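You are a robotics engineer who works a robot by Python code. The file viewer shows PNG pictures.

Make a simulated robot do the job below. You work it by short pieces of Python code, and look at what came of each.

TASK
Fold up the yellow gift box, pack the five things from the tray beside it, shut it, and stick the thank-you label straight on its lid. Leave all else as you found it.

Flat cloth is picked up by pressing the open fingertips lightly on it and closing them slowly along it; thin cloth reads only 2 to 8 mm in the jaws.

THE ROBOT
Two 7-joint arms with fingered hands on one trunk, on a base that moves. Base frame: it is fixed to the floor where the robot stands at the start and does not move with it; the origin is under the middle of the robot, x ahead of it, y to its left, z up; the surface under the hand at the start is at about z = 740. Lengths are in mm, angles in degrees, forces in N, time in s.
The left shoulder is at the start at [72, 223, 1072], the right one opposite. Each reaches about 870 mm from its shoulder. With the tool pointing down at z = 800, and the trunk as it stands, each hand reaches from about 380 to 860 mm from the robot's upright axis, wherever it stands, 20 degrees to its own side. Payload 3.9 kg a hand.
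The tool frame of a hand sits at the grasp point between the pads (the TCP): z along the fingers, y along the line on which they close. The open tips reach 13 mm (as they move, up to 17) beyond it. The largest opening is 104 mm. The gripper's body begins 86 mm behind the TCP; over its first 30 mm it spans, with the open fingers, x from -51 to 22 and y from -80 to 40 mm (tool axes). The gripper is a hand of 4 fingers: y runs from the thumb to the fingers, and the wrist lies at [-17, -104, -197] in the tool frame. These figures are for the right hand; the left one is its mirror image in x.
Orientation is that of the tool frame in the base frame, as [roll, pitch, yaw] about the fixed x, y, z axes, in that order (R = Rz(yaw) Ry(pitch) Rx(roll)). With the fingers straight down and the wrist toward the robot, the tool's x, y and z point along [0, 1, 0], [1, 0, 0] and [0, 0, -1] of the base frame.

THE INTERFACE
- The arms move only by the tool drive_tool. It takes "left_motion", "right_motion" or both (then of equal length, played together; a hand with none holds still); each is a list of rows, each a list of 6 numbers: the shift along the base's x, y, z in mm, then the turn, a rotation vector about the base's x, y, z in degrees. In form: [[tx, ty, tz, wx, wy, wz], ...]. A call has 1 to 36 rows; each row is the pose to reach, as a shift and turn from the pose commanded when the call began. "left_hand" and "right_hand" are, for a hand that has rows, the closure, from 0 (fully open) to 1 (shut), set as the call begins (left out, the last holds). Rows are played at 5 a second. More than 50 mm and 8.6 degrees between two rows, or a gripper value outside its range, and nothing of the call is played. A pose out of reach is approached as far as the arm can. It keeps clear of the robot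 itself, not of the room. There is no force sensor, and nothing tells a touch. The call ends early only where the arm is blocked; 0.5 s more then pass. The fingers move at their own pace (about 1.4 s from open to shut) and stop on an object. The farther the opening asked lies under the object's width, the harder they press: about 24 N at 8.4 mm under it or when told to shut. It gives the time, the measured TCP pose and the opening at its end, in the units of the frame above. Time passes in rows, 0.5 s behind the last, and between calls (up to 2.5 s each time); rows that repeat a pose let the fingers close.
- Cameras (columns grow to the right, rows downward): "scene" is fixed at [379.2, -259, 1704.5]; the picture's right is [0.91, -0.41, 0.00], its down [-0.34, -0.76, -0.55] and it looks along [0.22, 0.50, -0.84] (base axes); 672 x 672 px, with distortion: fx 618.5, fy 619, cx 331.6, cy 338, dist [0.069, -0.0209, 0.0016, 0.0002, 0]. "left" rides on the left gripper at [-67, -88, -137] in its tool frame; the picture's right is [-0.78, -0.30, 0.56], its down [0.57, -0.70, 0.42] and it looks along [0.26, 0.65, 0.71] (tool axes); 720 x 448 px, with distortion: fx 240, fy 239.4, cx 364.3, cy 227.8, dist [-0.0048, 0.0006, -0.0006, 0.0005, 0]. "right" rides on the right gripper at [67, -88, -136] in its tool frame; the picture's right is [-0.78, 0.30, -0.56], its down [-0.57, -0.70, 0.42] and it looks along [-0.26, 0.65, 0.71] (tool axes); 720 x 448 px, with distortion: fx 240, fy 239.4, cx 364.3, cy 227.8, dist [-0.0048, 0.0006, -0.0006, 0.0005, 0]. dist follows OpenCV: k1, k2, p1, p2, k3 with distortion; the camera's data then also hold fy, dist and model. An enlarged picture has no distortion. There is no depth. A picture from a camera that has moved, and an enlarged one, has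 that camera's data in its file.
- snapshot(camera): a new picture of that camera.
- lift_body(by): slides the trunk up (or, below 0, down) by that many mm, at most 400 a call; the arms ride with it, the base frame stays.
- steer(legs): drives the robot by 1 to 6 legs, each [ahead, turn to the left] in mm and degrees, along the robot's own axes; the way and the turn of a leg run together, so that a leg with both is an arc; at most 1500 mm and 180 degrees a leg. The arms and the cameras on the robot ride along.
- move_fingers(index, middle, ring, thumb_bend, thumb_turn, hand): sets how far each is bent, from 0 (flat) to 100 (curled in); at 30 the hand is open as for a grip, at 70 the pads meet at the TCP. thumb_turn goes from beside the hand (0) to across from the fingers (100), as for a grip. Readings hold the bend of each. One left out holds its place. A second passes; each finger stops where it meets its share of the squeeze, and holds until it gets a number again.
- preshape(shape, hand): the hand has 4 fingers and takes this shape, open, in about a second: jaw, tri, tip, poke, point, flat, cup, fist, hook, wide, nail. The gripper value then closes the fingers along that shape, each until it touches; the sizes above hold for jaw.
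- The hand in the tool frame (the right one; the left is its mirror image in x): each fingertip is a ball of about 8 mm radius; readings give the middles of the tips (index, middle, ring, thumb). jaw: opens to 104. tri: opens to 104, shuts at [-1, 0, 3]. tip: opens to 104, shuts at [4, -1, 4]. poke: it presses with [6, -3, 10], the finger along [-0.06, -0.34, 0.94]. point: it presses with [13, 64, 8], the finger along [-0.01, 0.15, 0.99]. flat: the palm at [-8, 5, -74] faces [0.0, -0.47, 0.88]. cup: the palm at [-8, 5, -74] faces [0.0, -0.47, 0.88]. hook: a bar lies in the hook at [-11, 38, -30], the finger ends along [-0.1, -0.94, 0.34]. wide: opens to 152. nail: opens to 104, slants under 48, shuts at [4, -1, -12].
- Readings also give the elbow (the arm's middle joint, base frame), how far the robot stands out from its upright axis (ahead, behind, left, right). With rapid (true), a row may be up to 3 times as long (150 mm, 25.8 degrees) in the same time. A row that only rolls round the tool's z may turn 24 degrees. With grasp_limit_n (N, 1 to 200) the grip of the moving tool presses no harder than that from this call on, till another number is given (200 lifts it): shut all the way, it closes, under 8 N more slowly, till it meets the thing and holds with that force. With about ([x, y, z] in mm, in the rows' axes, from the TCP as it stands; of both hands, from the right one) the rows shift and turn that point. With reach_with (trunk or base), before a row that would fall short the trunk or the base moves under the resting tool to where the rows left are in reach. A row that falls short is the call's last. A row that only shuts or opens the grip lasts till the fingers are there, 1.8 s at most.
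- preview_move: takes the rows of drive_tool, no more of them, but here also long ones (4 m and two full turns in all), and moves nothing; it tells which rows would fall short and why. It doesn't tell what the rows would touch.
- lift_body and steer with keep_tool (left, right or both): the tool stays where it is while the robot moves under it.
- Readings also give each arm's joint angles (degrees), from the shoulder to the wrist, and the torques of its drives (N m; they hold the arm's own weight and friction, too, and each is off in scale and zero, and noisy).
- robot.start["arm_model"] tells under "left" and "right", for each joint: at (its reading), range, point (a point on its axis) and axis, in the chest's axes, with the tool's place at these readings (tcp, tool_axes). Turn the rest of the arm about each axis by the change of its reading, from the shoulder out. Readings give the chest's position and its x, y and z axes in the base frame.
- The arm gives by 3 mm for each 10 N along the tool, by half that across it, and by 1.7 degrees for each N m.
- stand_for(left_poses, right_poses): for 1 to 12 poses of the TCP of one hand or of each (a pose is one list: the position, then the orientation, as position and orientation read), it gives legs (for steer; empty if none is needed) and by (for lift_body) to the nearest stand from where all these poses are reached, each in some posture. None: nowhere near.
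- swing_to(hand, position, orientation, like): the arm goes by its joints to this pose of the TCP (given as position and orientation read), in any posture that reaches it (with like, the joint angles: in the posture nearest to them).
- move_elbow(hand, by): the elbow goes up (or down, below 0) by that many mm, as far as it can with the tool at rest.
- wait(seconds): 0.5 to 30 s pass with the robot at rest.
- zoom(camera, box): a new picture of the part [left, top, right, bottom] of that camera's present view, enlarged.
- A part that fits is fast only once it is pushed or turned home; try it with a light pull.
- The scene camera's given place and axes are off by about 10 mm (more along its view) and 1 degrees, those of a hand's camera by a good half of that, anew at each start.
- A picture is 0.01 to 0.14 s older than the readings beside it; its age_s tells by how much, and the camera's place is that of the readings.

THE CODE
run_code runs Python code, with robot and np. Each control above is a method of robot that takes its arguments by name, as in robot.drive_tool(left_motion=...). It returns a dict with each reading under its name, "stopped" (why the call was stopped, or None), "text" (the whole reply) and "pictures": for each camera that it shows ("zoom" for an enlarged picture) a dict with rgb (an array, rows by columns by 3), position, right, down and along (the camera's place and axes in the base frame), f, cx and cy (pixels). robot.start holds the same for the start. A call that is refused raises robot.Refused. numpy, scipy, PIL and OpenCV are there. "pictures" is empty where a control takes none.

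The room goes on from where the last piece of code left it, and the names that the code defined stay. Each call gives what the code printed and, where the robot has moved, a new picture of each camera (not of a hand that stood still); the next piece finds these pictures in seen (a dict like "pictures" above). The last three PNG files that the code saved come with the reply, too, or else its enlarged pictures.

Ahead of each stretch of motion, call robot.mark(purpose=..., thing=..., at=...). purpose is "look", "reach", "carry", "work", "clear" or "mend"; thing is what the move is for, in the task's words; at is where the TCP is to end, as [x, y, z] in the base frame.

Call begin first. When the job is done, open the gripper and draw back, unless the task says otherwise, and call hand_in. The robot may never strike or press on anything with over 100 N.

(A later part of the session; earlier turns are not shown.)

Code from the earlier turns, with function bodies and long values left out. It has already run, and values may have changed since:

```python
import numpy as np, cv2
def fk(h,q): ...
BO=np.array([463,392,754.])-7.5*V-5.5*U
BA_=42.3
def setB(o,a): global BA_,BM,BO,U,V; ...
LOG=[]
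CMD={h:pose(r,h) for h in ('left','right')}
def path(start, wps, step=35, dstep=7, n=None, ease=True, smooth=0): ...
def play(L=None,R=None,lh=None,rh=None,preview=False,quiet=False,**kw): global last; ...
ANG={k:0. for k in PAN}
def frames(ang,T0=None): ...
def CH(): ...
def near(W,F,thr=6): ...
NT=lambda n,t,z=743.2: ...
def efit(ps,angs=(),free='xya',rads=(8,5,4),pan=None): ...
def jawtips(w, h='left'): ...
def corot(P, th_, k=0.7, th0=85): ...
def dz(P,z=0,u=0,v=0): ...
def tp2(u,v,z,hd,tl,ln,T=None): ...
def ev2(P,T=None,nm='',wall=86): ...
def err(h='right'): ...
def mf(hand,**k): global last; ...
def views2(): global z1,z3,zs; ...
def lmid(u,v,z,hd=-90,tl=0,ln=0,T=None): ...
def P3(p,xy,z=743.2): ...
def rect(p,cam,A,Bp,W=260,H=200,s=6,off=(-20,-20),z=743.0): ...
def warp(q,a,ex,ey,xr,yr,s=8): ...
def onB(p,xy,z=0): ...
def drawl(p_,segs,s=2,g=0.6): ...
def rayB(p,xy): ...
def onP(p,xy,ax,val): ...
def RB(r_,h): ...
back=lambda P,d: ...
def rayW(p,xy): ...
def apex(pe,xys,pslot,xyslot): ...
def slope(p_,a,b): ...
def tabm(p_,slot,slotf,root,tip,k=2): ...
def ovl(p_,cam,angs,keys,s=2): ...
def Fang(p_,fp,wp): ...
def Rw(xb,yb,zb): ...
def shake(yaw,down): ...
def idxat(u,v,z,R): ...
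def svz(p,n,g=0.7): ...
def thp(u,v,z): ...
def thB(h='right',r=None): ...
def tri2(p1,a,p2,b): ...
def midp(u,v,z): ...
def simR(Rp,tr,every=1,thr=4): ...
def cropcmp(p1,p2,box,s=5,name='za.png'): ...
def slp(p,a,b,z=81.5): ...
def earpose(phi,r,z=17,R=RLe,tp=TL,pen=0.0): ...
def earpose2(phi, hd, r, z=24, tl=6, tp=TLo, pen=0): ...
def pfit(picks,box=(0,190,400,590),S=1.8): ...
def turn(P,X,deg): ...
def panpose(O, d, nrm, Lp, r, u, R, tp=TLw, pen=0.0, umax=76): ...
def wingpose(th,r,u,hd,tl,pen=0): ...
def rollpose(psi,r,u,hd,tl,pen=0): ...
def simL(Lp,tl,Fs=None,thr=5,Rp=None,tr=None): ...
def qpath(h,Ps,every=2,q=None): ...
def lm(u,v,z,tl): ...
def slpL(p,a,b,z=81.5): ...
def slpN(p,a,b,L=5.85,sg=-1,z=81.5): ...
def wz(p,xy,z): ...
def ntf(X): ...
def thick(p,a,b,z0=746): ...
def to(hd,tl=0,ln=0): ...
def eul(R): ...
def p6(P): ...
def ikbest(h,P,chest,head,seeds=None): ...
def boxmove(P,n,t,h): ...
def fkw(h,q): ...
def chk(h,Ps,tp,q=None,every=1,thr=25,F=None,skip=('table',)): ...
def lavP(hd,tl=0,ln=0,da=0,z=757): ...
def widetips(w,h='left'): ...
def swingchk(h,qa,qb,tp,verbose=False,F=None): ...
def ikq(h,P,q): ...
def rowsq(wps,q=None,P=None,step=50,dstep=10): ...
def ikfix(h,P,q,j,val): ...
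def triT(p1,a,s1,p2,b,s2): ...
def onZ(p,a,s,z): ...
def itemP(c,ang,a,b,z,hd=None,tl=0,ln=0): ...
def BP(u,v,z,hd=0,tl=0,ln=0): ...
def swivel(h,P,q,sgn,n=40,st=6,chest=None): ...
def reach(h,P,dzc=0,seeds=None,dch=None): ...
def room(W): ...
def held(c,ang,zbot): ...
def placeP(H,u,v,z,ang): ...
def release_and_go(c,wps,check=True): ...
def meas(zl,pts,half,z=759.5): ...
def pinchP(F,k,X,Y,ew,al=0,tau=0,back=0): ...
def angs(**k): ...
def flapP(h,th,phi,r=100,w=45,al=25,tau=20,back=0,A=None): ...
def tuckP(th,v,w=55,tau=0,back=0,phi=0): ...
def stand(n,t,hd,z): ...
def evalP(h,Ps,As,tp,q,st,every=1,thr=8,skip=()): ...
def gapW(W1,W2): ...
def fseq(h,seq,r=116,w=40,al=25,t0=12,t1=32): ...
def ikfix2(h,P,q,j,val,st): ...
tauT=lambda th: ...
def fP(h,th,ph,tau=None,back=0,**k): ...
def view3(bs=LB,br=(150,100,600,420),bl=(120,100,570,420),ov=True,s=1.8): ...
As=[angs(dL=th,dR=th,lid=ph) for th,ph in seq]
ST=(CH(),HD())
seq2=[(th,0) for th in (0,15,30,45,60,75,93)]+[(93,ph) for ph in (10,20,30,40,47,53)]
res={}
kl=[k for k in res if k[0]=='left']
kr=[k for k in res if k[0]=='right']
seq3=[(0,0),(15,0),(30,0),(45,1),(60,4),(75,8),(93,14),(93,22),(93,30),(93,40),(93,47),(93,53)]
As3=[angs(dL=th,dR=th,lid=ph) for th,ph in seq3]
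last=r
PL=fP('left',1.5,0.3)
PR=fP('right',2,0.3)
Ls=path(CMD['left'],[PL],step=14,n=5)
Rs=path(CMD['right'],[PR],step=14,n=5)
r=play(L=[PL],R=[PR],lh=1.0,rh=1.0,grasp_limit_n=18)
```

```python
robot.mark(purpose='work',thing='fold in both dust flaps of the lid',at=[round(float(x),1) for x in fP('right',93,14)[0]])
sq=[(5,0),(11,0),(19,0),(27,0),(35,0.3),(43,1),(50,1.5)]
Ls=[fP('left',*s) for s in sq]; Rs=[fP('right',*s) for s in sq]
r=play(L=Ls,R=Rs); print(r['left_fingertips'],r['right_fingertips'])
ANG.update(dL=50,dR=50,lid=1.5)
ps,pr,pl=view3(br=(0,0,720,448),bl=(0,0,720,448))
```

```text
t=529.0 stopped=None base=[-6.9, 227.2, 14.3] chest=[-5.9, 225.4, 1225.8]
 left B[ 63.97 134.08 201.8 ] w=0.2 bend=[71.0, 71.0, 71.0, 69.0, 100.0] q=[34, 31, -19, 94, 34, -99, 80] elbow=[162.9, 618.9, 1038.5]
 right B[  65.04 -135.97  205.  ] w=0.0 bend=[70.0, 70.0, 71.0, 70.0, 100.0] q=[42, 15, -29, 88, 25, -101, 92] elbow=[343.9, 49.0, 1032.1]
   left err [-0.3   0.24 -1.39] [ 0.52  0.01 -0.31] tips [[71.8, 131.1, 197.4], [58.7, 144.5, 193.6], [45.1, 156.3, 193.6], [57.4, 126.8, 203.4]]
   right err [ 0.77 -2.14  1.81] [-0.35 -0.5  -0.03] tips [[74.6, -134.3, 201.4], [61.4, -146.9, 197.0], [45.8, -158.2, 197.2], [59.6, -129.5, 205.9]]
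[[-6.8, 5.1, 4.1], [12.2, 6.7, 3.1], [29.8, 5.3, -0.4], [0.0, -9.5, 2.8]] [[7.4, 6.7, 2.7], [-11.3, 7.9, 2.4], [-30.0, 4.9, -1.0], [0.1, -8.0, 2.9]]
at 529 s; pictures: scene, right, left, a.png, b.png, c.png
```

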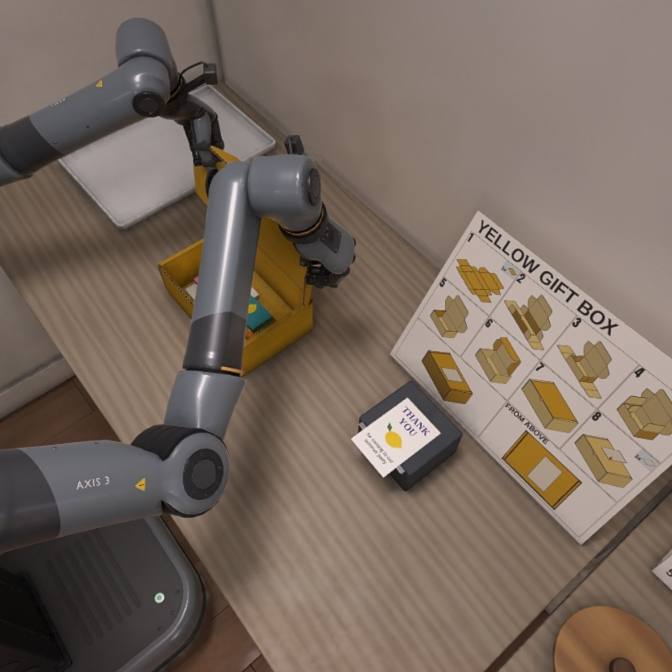

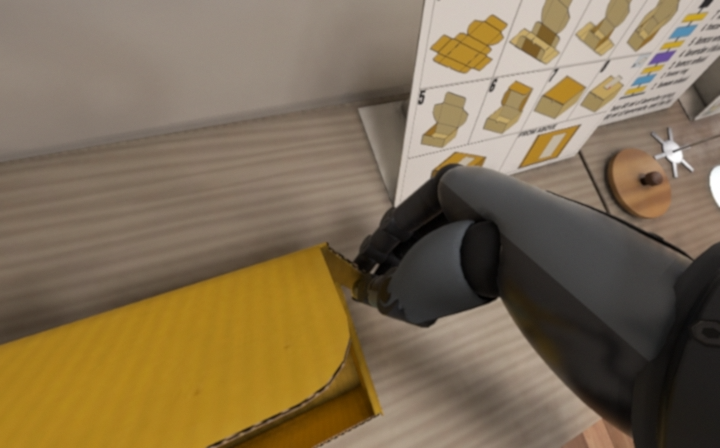

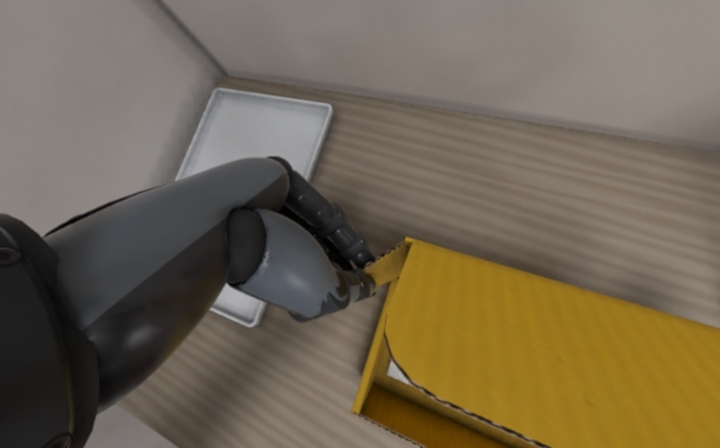

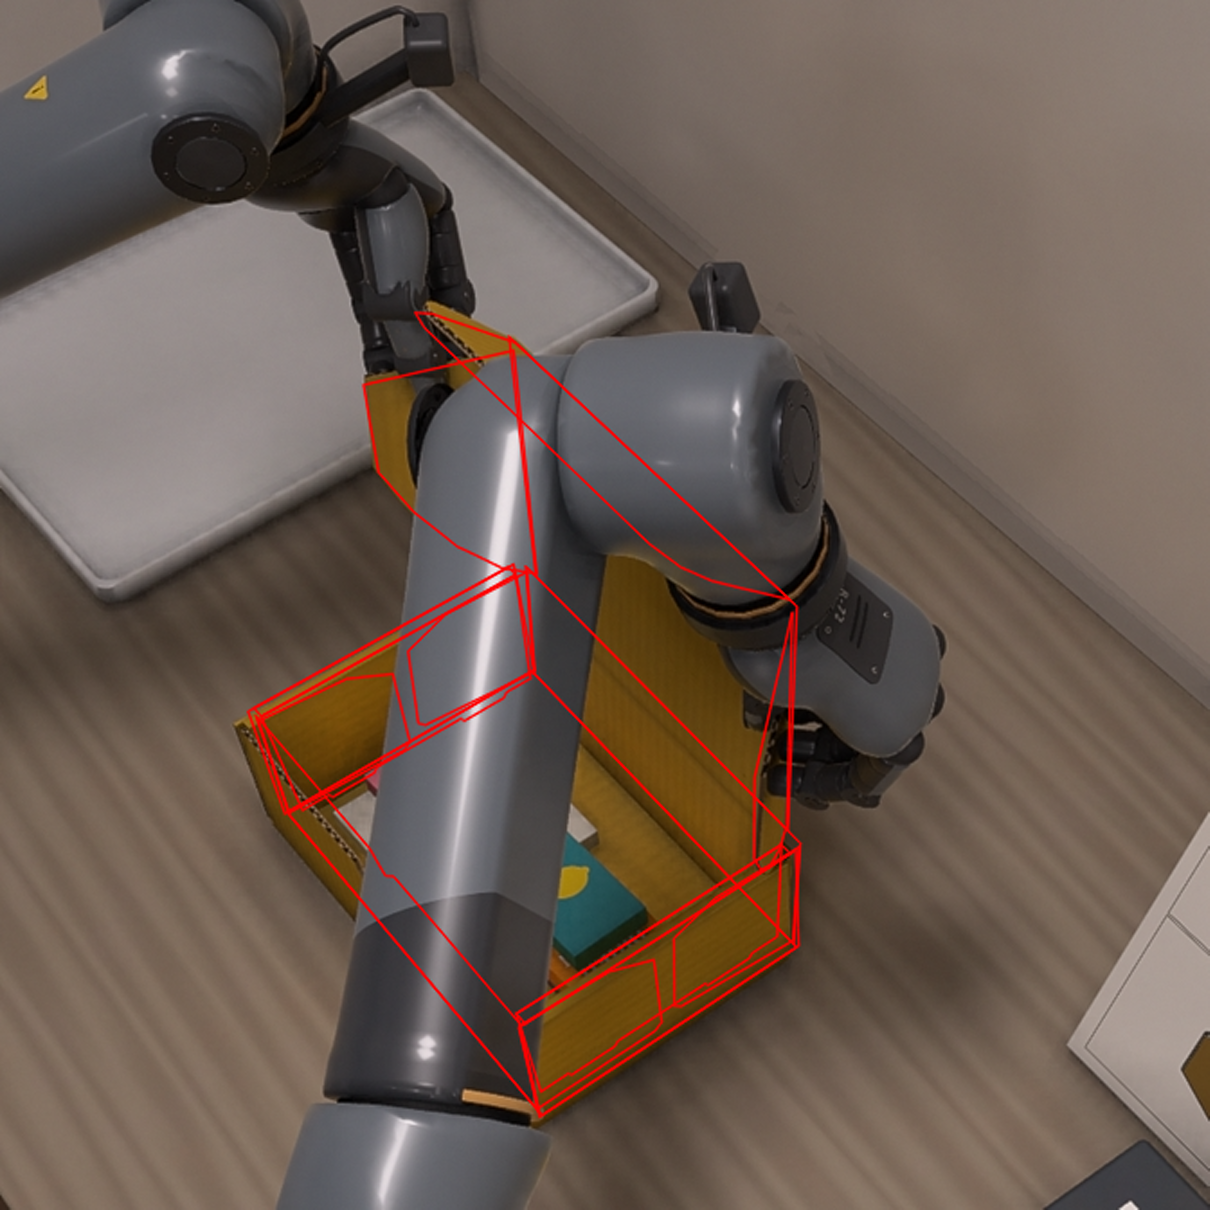

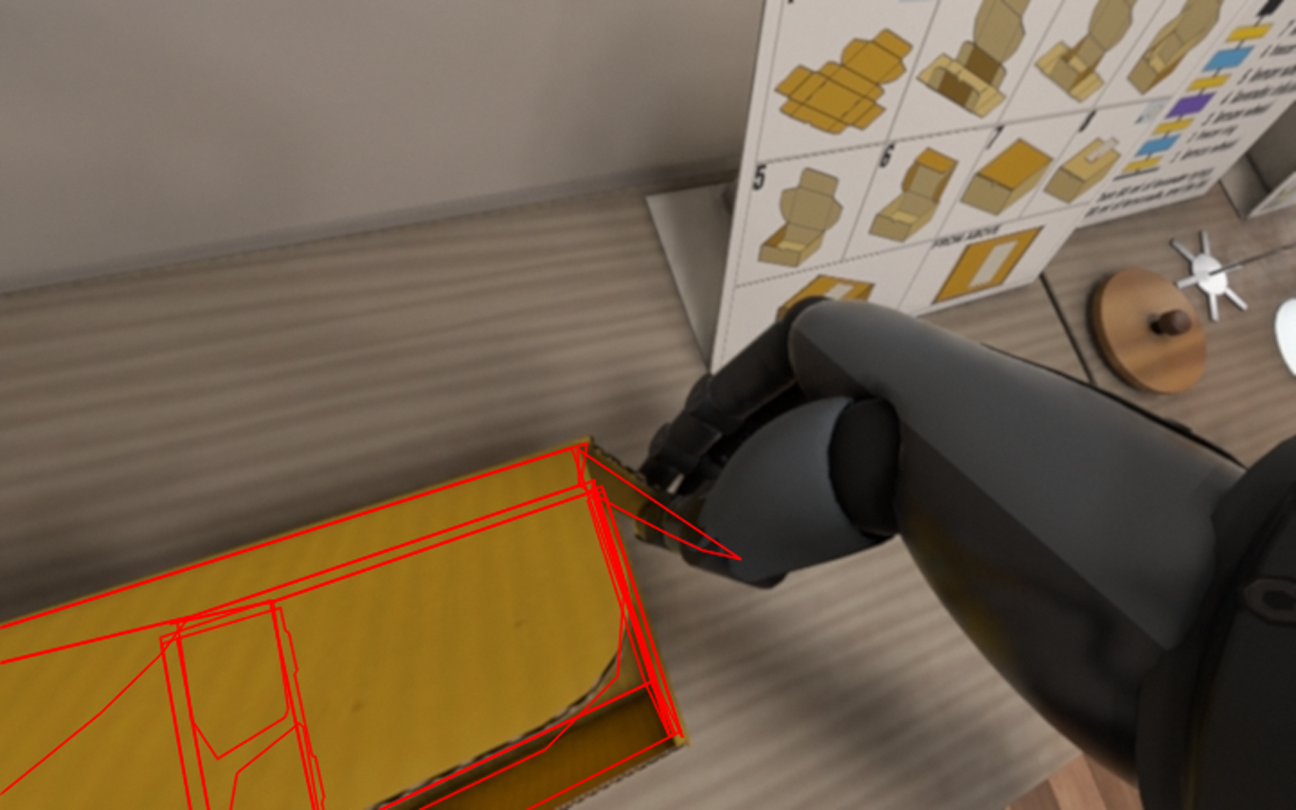

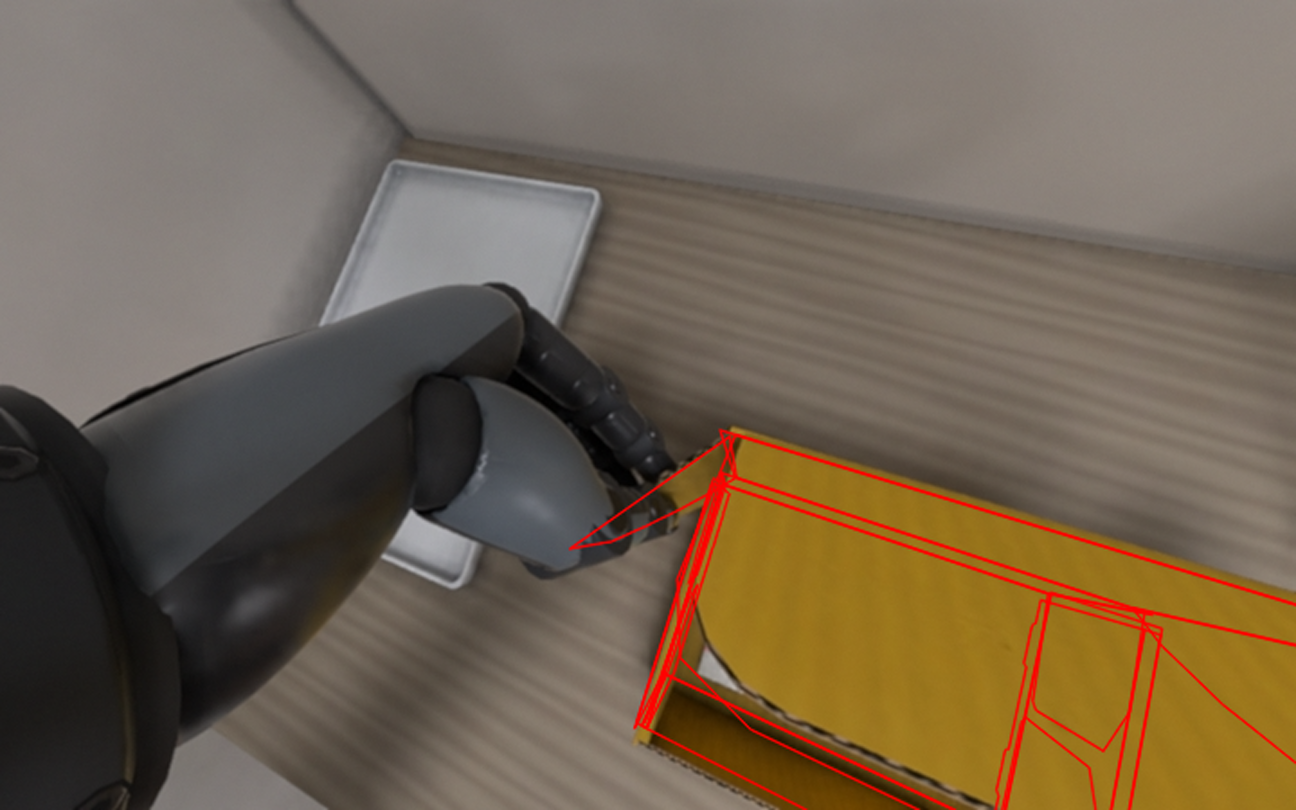

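```python
B_plan=(BO.copy(),BA_)
setB(BO+BM@np.array([-9,-1,0]),BA_); ANG.update(lid=-3,tuck=49,dL=52,dR=52)
efit([ps,pr,pl],angs=('K','lid','tuck','dL','dR'),rads=(8,5,3))
F=frames(ANG)
for h,k in (('left','dL'),('right','dR')):
    print([np.round((BO+BM@x-F[k][1])@F[k][0],1).tolist() for x in thB(h)])
ps,pr,pl=view3(br=(0,0,720,448),bl=(0,0,720,448))
```

```text
n,t [608.1 293.8] head 0.8 zrp [0. 0. 0.] {'K': 85.3, 'lid': -1.6, 'tuck': 48.0, 'dL': 45.7, 'dR': 53.4} med res 0.72 {'base': 15, 'F': 19, 'K': 5, 'lid': 22, 'tuck': 27, 'eLF': 4, 'eRB': 9, 'dL': 10, 'dR': 5, 'sL': 21, 'pL': 17, 'iL': 4, 'sR': 27, 'pR': 15, 'iR': 6, 'eRF': 4}
[[275.4, 137.8, -5.8], [270.2, 156.1, -6.8], [268.7, 174.1, -6.0], [279.8, 145.6, 7.6]]
[[279.3, -137.4, -9.6], [273.6, -155.1, -11.9], [272.0, -174.3, -11.5], [282.2, -146.8, 3.6]]
at 529 s; pictures: a.png, b.png, c.png
```

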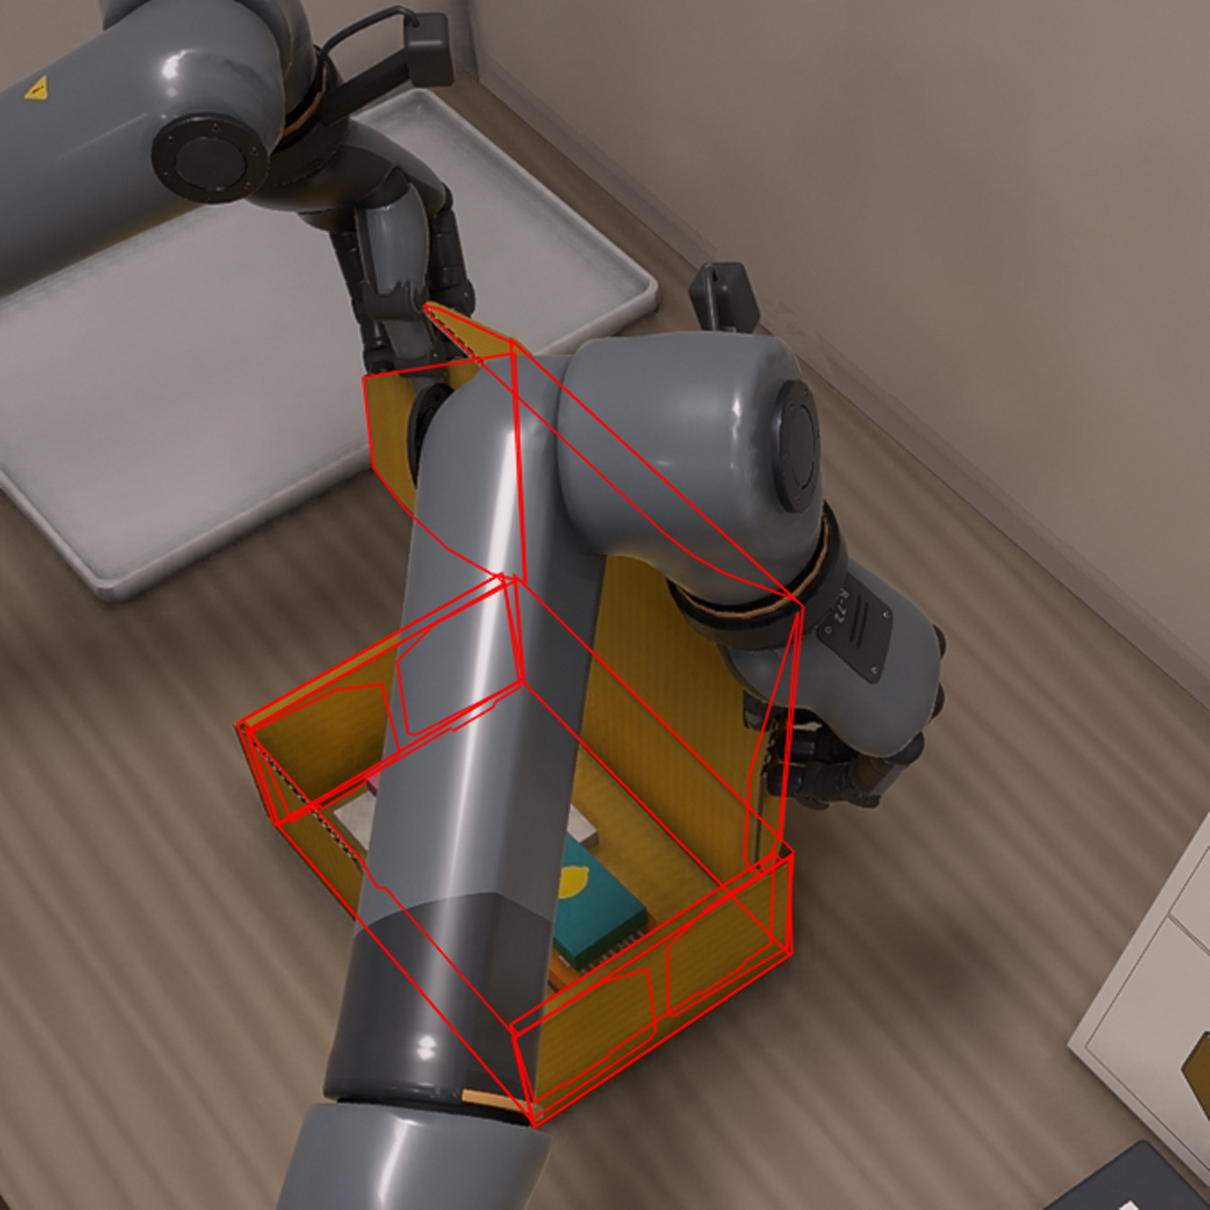

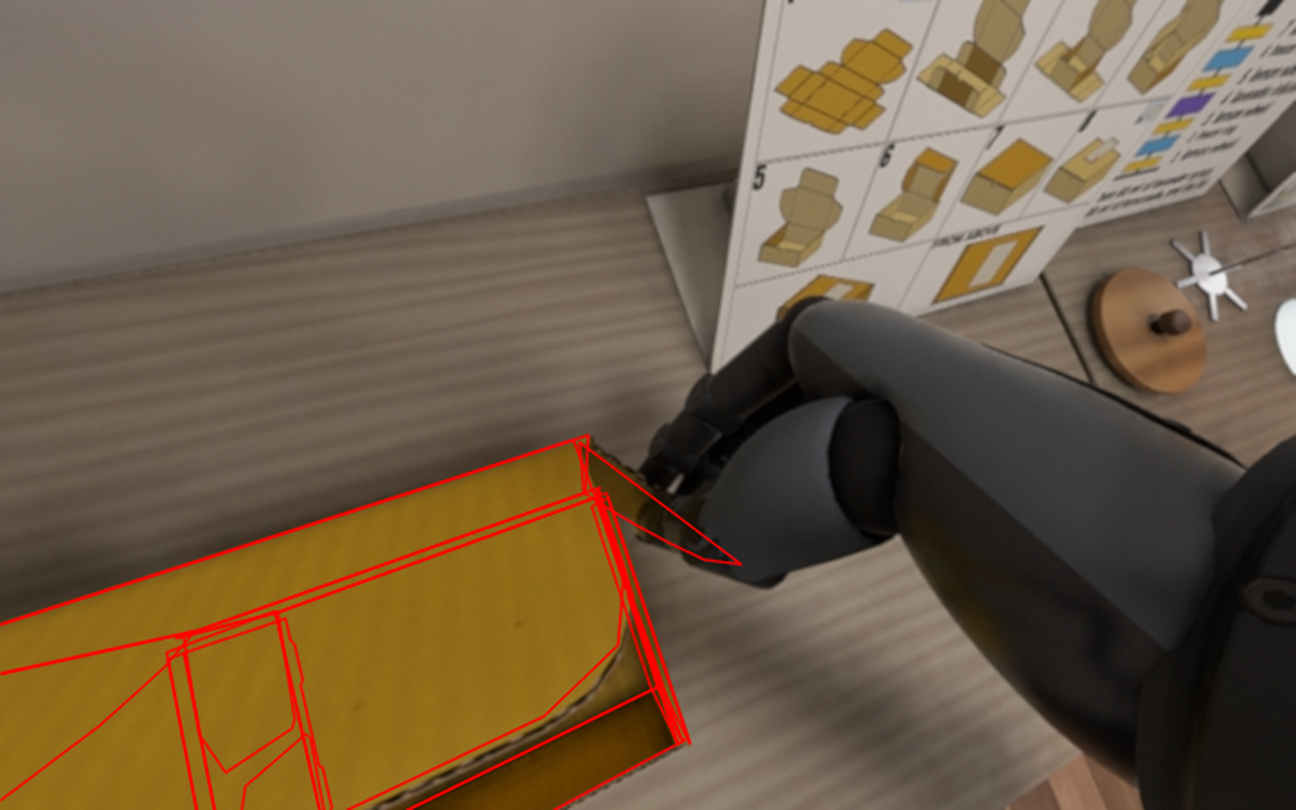

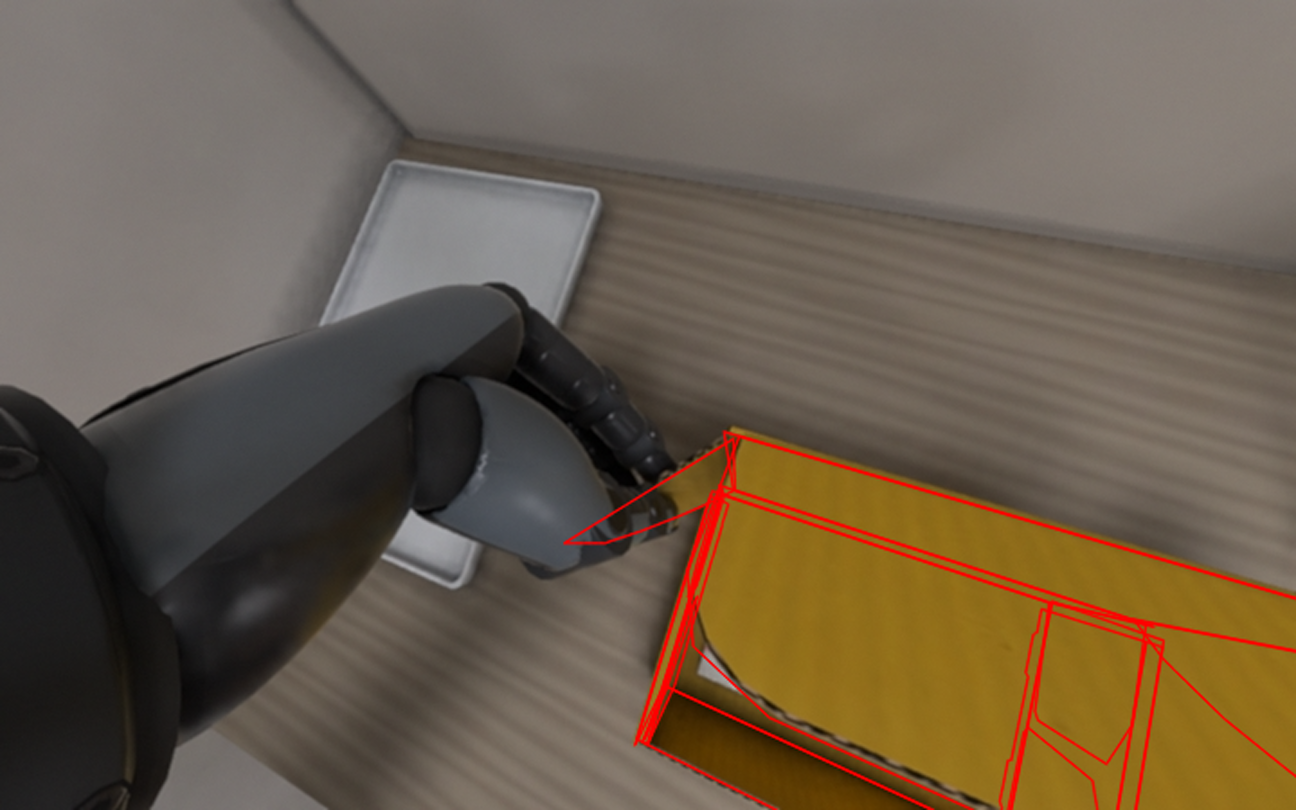

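```python
B_act=(BO.copy(),BA_); A_act=dict(ANG)
setB(B_plan[0]+BM@np.array([-2,-0.7,0]),B_plan[1]+0.1); ANG.update(K=85.3)
B_plan=(BO.copy(),BA_)
sq=[(55,2),(62,3),(69.5,4),(77,5.5),(84,7),(90,8.5),(94,10)]
def dn(P,d): return (P[0]-np.array([0,0,d]),P[1])
Ls=[dn(fP('left',*s),min(0.5*i,1.0)) for i,s in enumerate(sq)]; Rs=[dn(fP('right',*s),min(0.5*i,1.0)) for i,s in enumerate(sq)]
r=play(L=Ls,R=Rs); print(r['left_fingertips'],r['right_fingertips'])
ANG.update(dL=93,dR=93,lid=10)
ps,pr,pl=view3(br=(0,0,720,448),bl=(0,0,720,448))
```

```text
t=530.9 stopped=None base=[-7.0, 227.2, 14.2] chest=[-7.5, 224.9, 1226.3]
 left B[ 36.37 108.83 199.1 ] w=1.0 bend=[70.0, 70.0, 71.0, 69.0, 100.0] q=[23, 20, -19, 107, 12, -106, 123] elbow=[129.7, 570.3, 984.2]
 right B[  35.95 -110.86  200.4 ] w=0.0 bend=[70.0, 70.0, 71.0, 70.0, 100.0] q=[35, 13, -38, 99, 14, -107, 142] elbow=[312.7, 49.7, 1002.4]
   left err [0.61 1.68 2.61] [ 1.22 -0.13  0.23] tips [[45.4, 112.8, 195.4], [28.5, 113.4, 188.8], [9.0, 111.7, 186.4], [36.3, 97.3, 203.1]]
   right err [ 0.19 -3.72  3.91] [-1.21  0.07 -0.53] tips [[44.3, -114.9, 196.2], [27.9, -116.8, 189.5], [8.5, -114.1, 186.8], [36.3, -99.4, 202.1]]
[[-7.4, 6.3, 4.0], [10.7, 8.0, 3.4], [29.8, 5.3, -0.4], [-0.6, -11.9, 2.5]] [[6.6, 6.5, 4.1], [-10.9, 9.5, 3.1], [-30.2, 6.2, 0.2], [0.1, -10.7, 4.4]]
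at 531 s; pictures: scene, right, left, a.png, b.png, c.png
```

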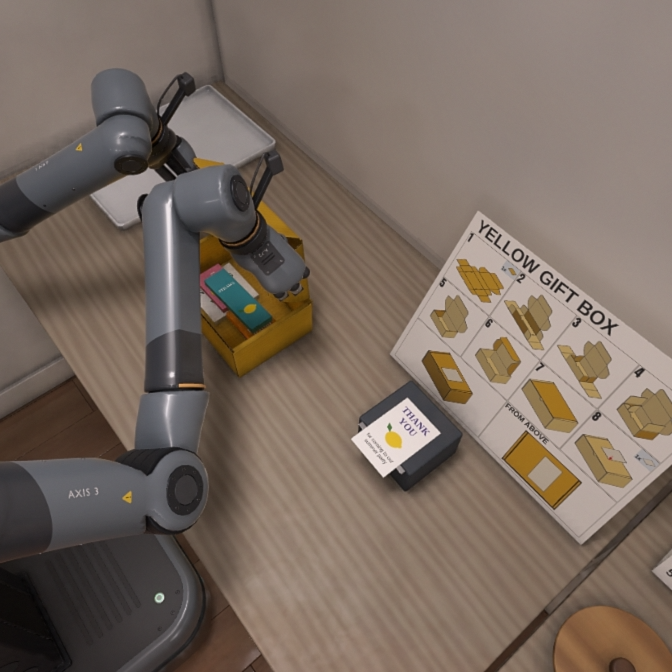

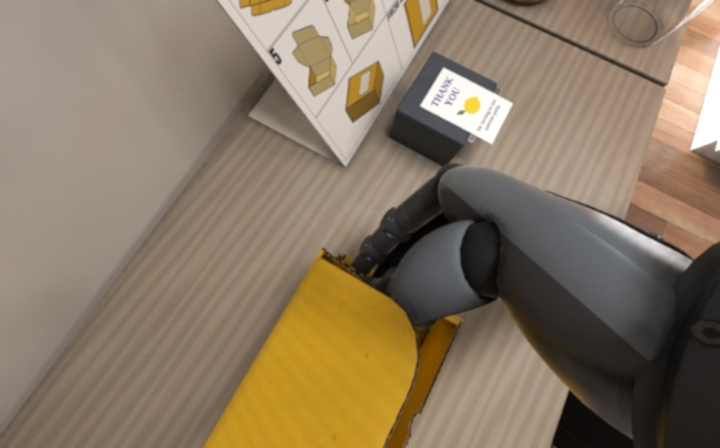

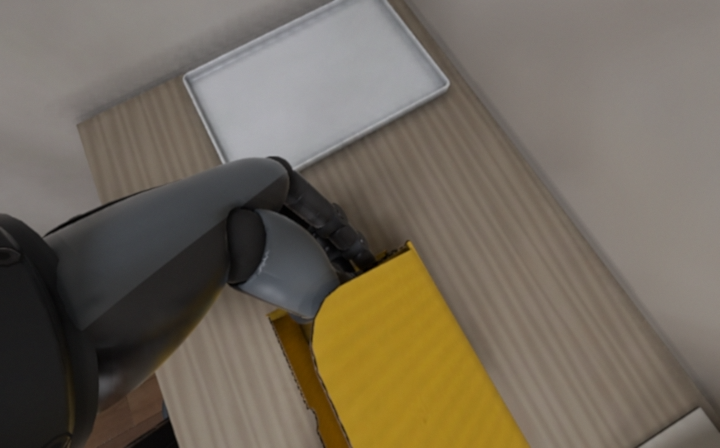

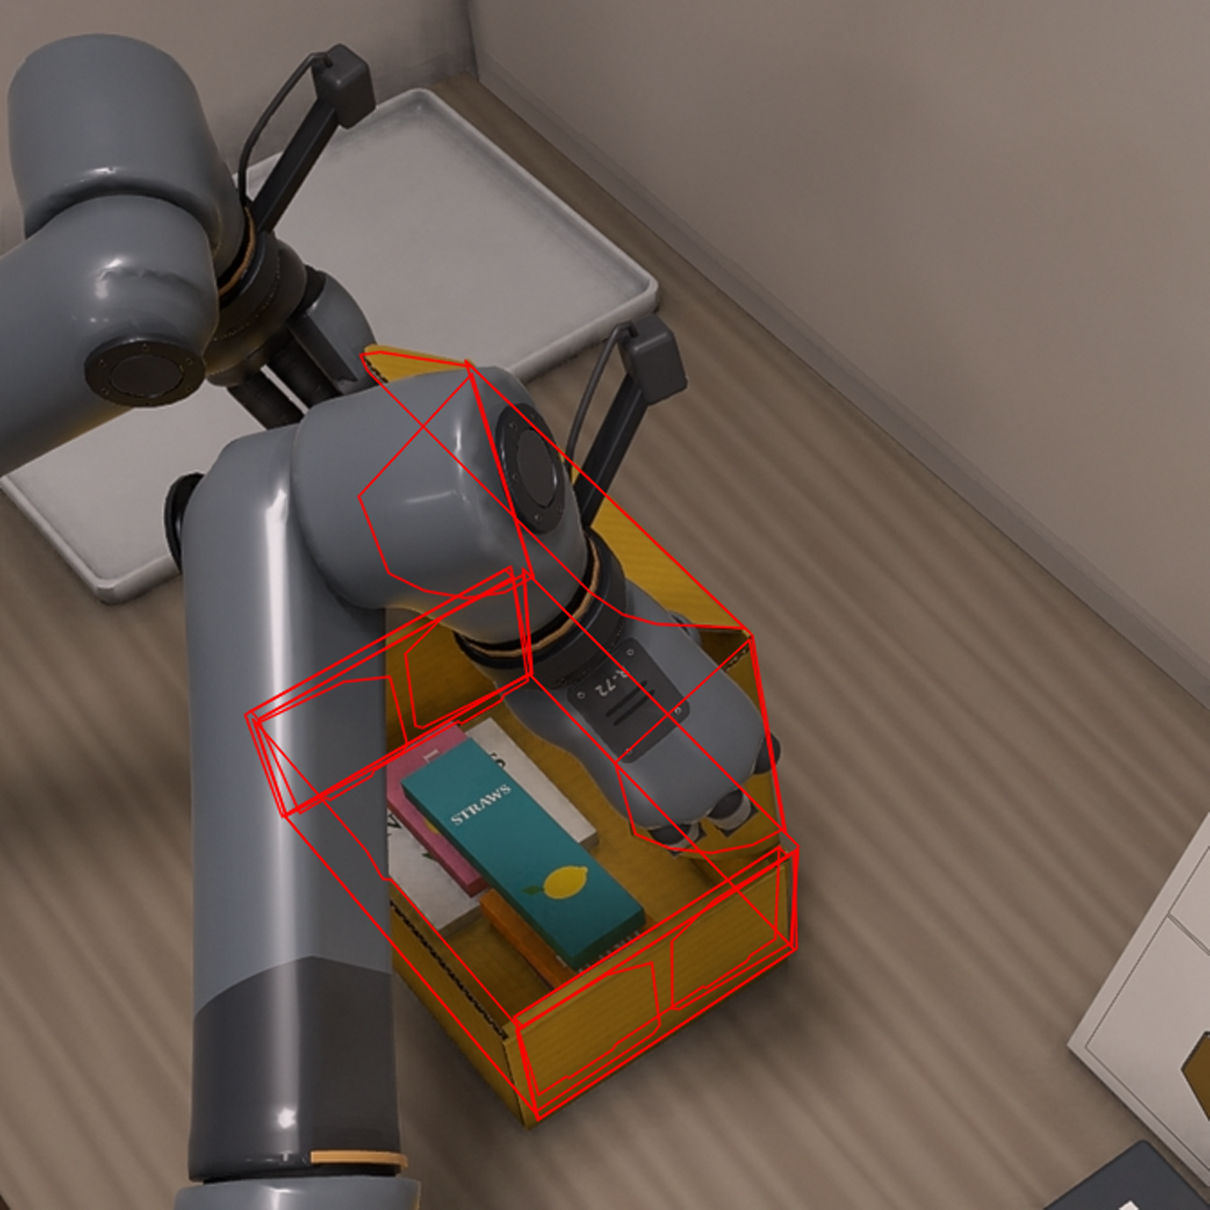

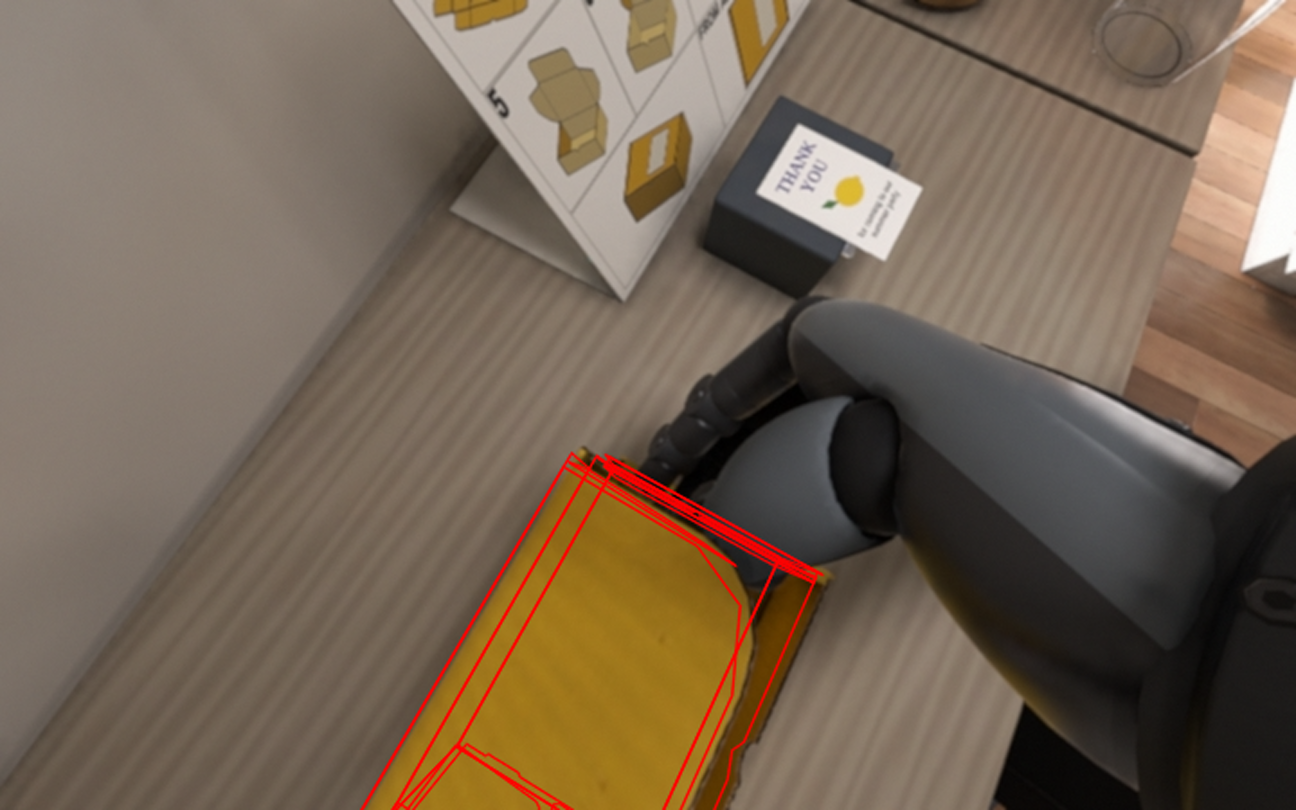

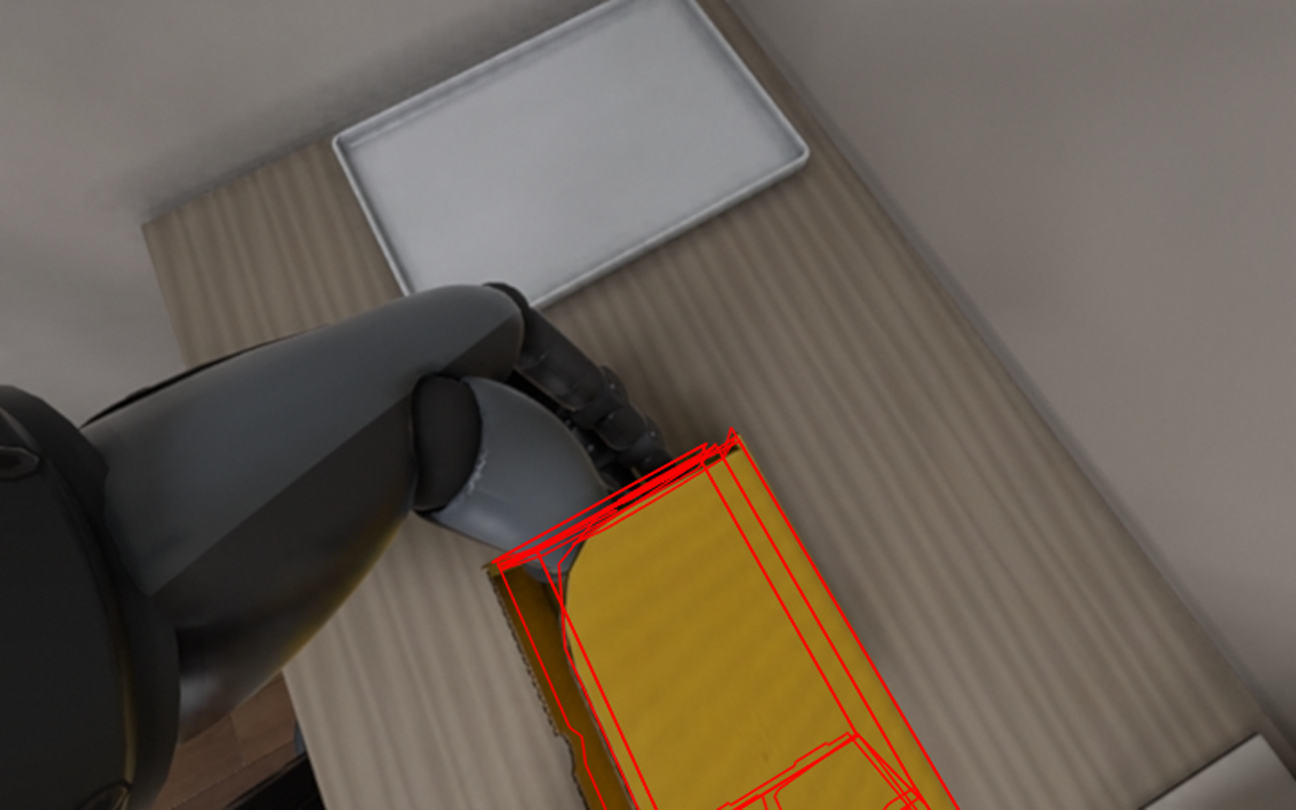

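```python
robot.mark(purpose='work',thing='swing the lid down with the dust flaps inside',at=[round(float(x),1) for x in fP('right',94,53)[0]])
sq=[(94.5,12.5),(95,17),(95,22.5),(95,28),(95,32)]
Ls=[dn(fP('left',*s),0.0) for s in sq]; Rs=[dn(fP('right',*s),0.0) for s in sq]
r=play(L=Ls,R=Rs); print(r['left_fingertips'],r['right_fingertips'])
ANG.update(dL=92,dR=92,lid=31)
ps,pr,pl=view3(br=(0,0,720,448),bl=(0,0,720,448))
```

```text
t=532.4 stopped=None base=[-6.9, 227.2, 14.3] chest=[-6.7, 225.1, 1225.2]
 left B[ -4.56 107.12 172.1 ] w=0.5 bend=[70.0, 69.0, 71.0, 68.0, 100.0] q=[0, 23, -26, 120, -8, -79, 131] elbow=[10.8, 565.7, 954.6]
 right B[  -4.48 -107.43  172.3 ] w=0.0 bend=[70.0, 68.0, 71.0, 70.0, 100.0] q=[19, 20, -50, 111, -12, -89, 154] elbow=[249.5, -13.6, 966.7]
   left err [-0.22  0.66  1.8 ] [0.95 0.08 0.65] tips [[5.1, 111.2, 172.0], [-7.7, 112.4, 158.5], [-24.3, 110.4, 149.4], [-6.2, 96.1, 174.7]]
   right err [-0.14 -0.97  2.  ] [-0.76 -0.15 -0.75] tips [[5.8, -112.6, 171.5], [-6.1, -113.2, 157.3], [-25.1, -111.9, 150.3], [-4.7, -96.8, 173.6]]
[[-7.4, 6.3, 4.0], [11.0, 9.3, 3.8], [29.5, 6.7, 0.2], [0.3, -11.1, 2.8]] [[7.4, 7.7, 4.3], [-10.8, 10.7, 5.3], [-29.6, 7.2, -1.5], [-0.2, -9.8, 4.3]]
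at 532 s; pictures: scene, right, left, a.png, b.png, c.png
```

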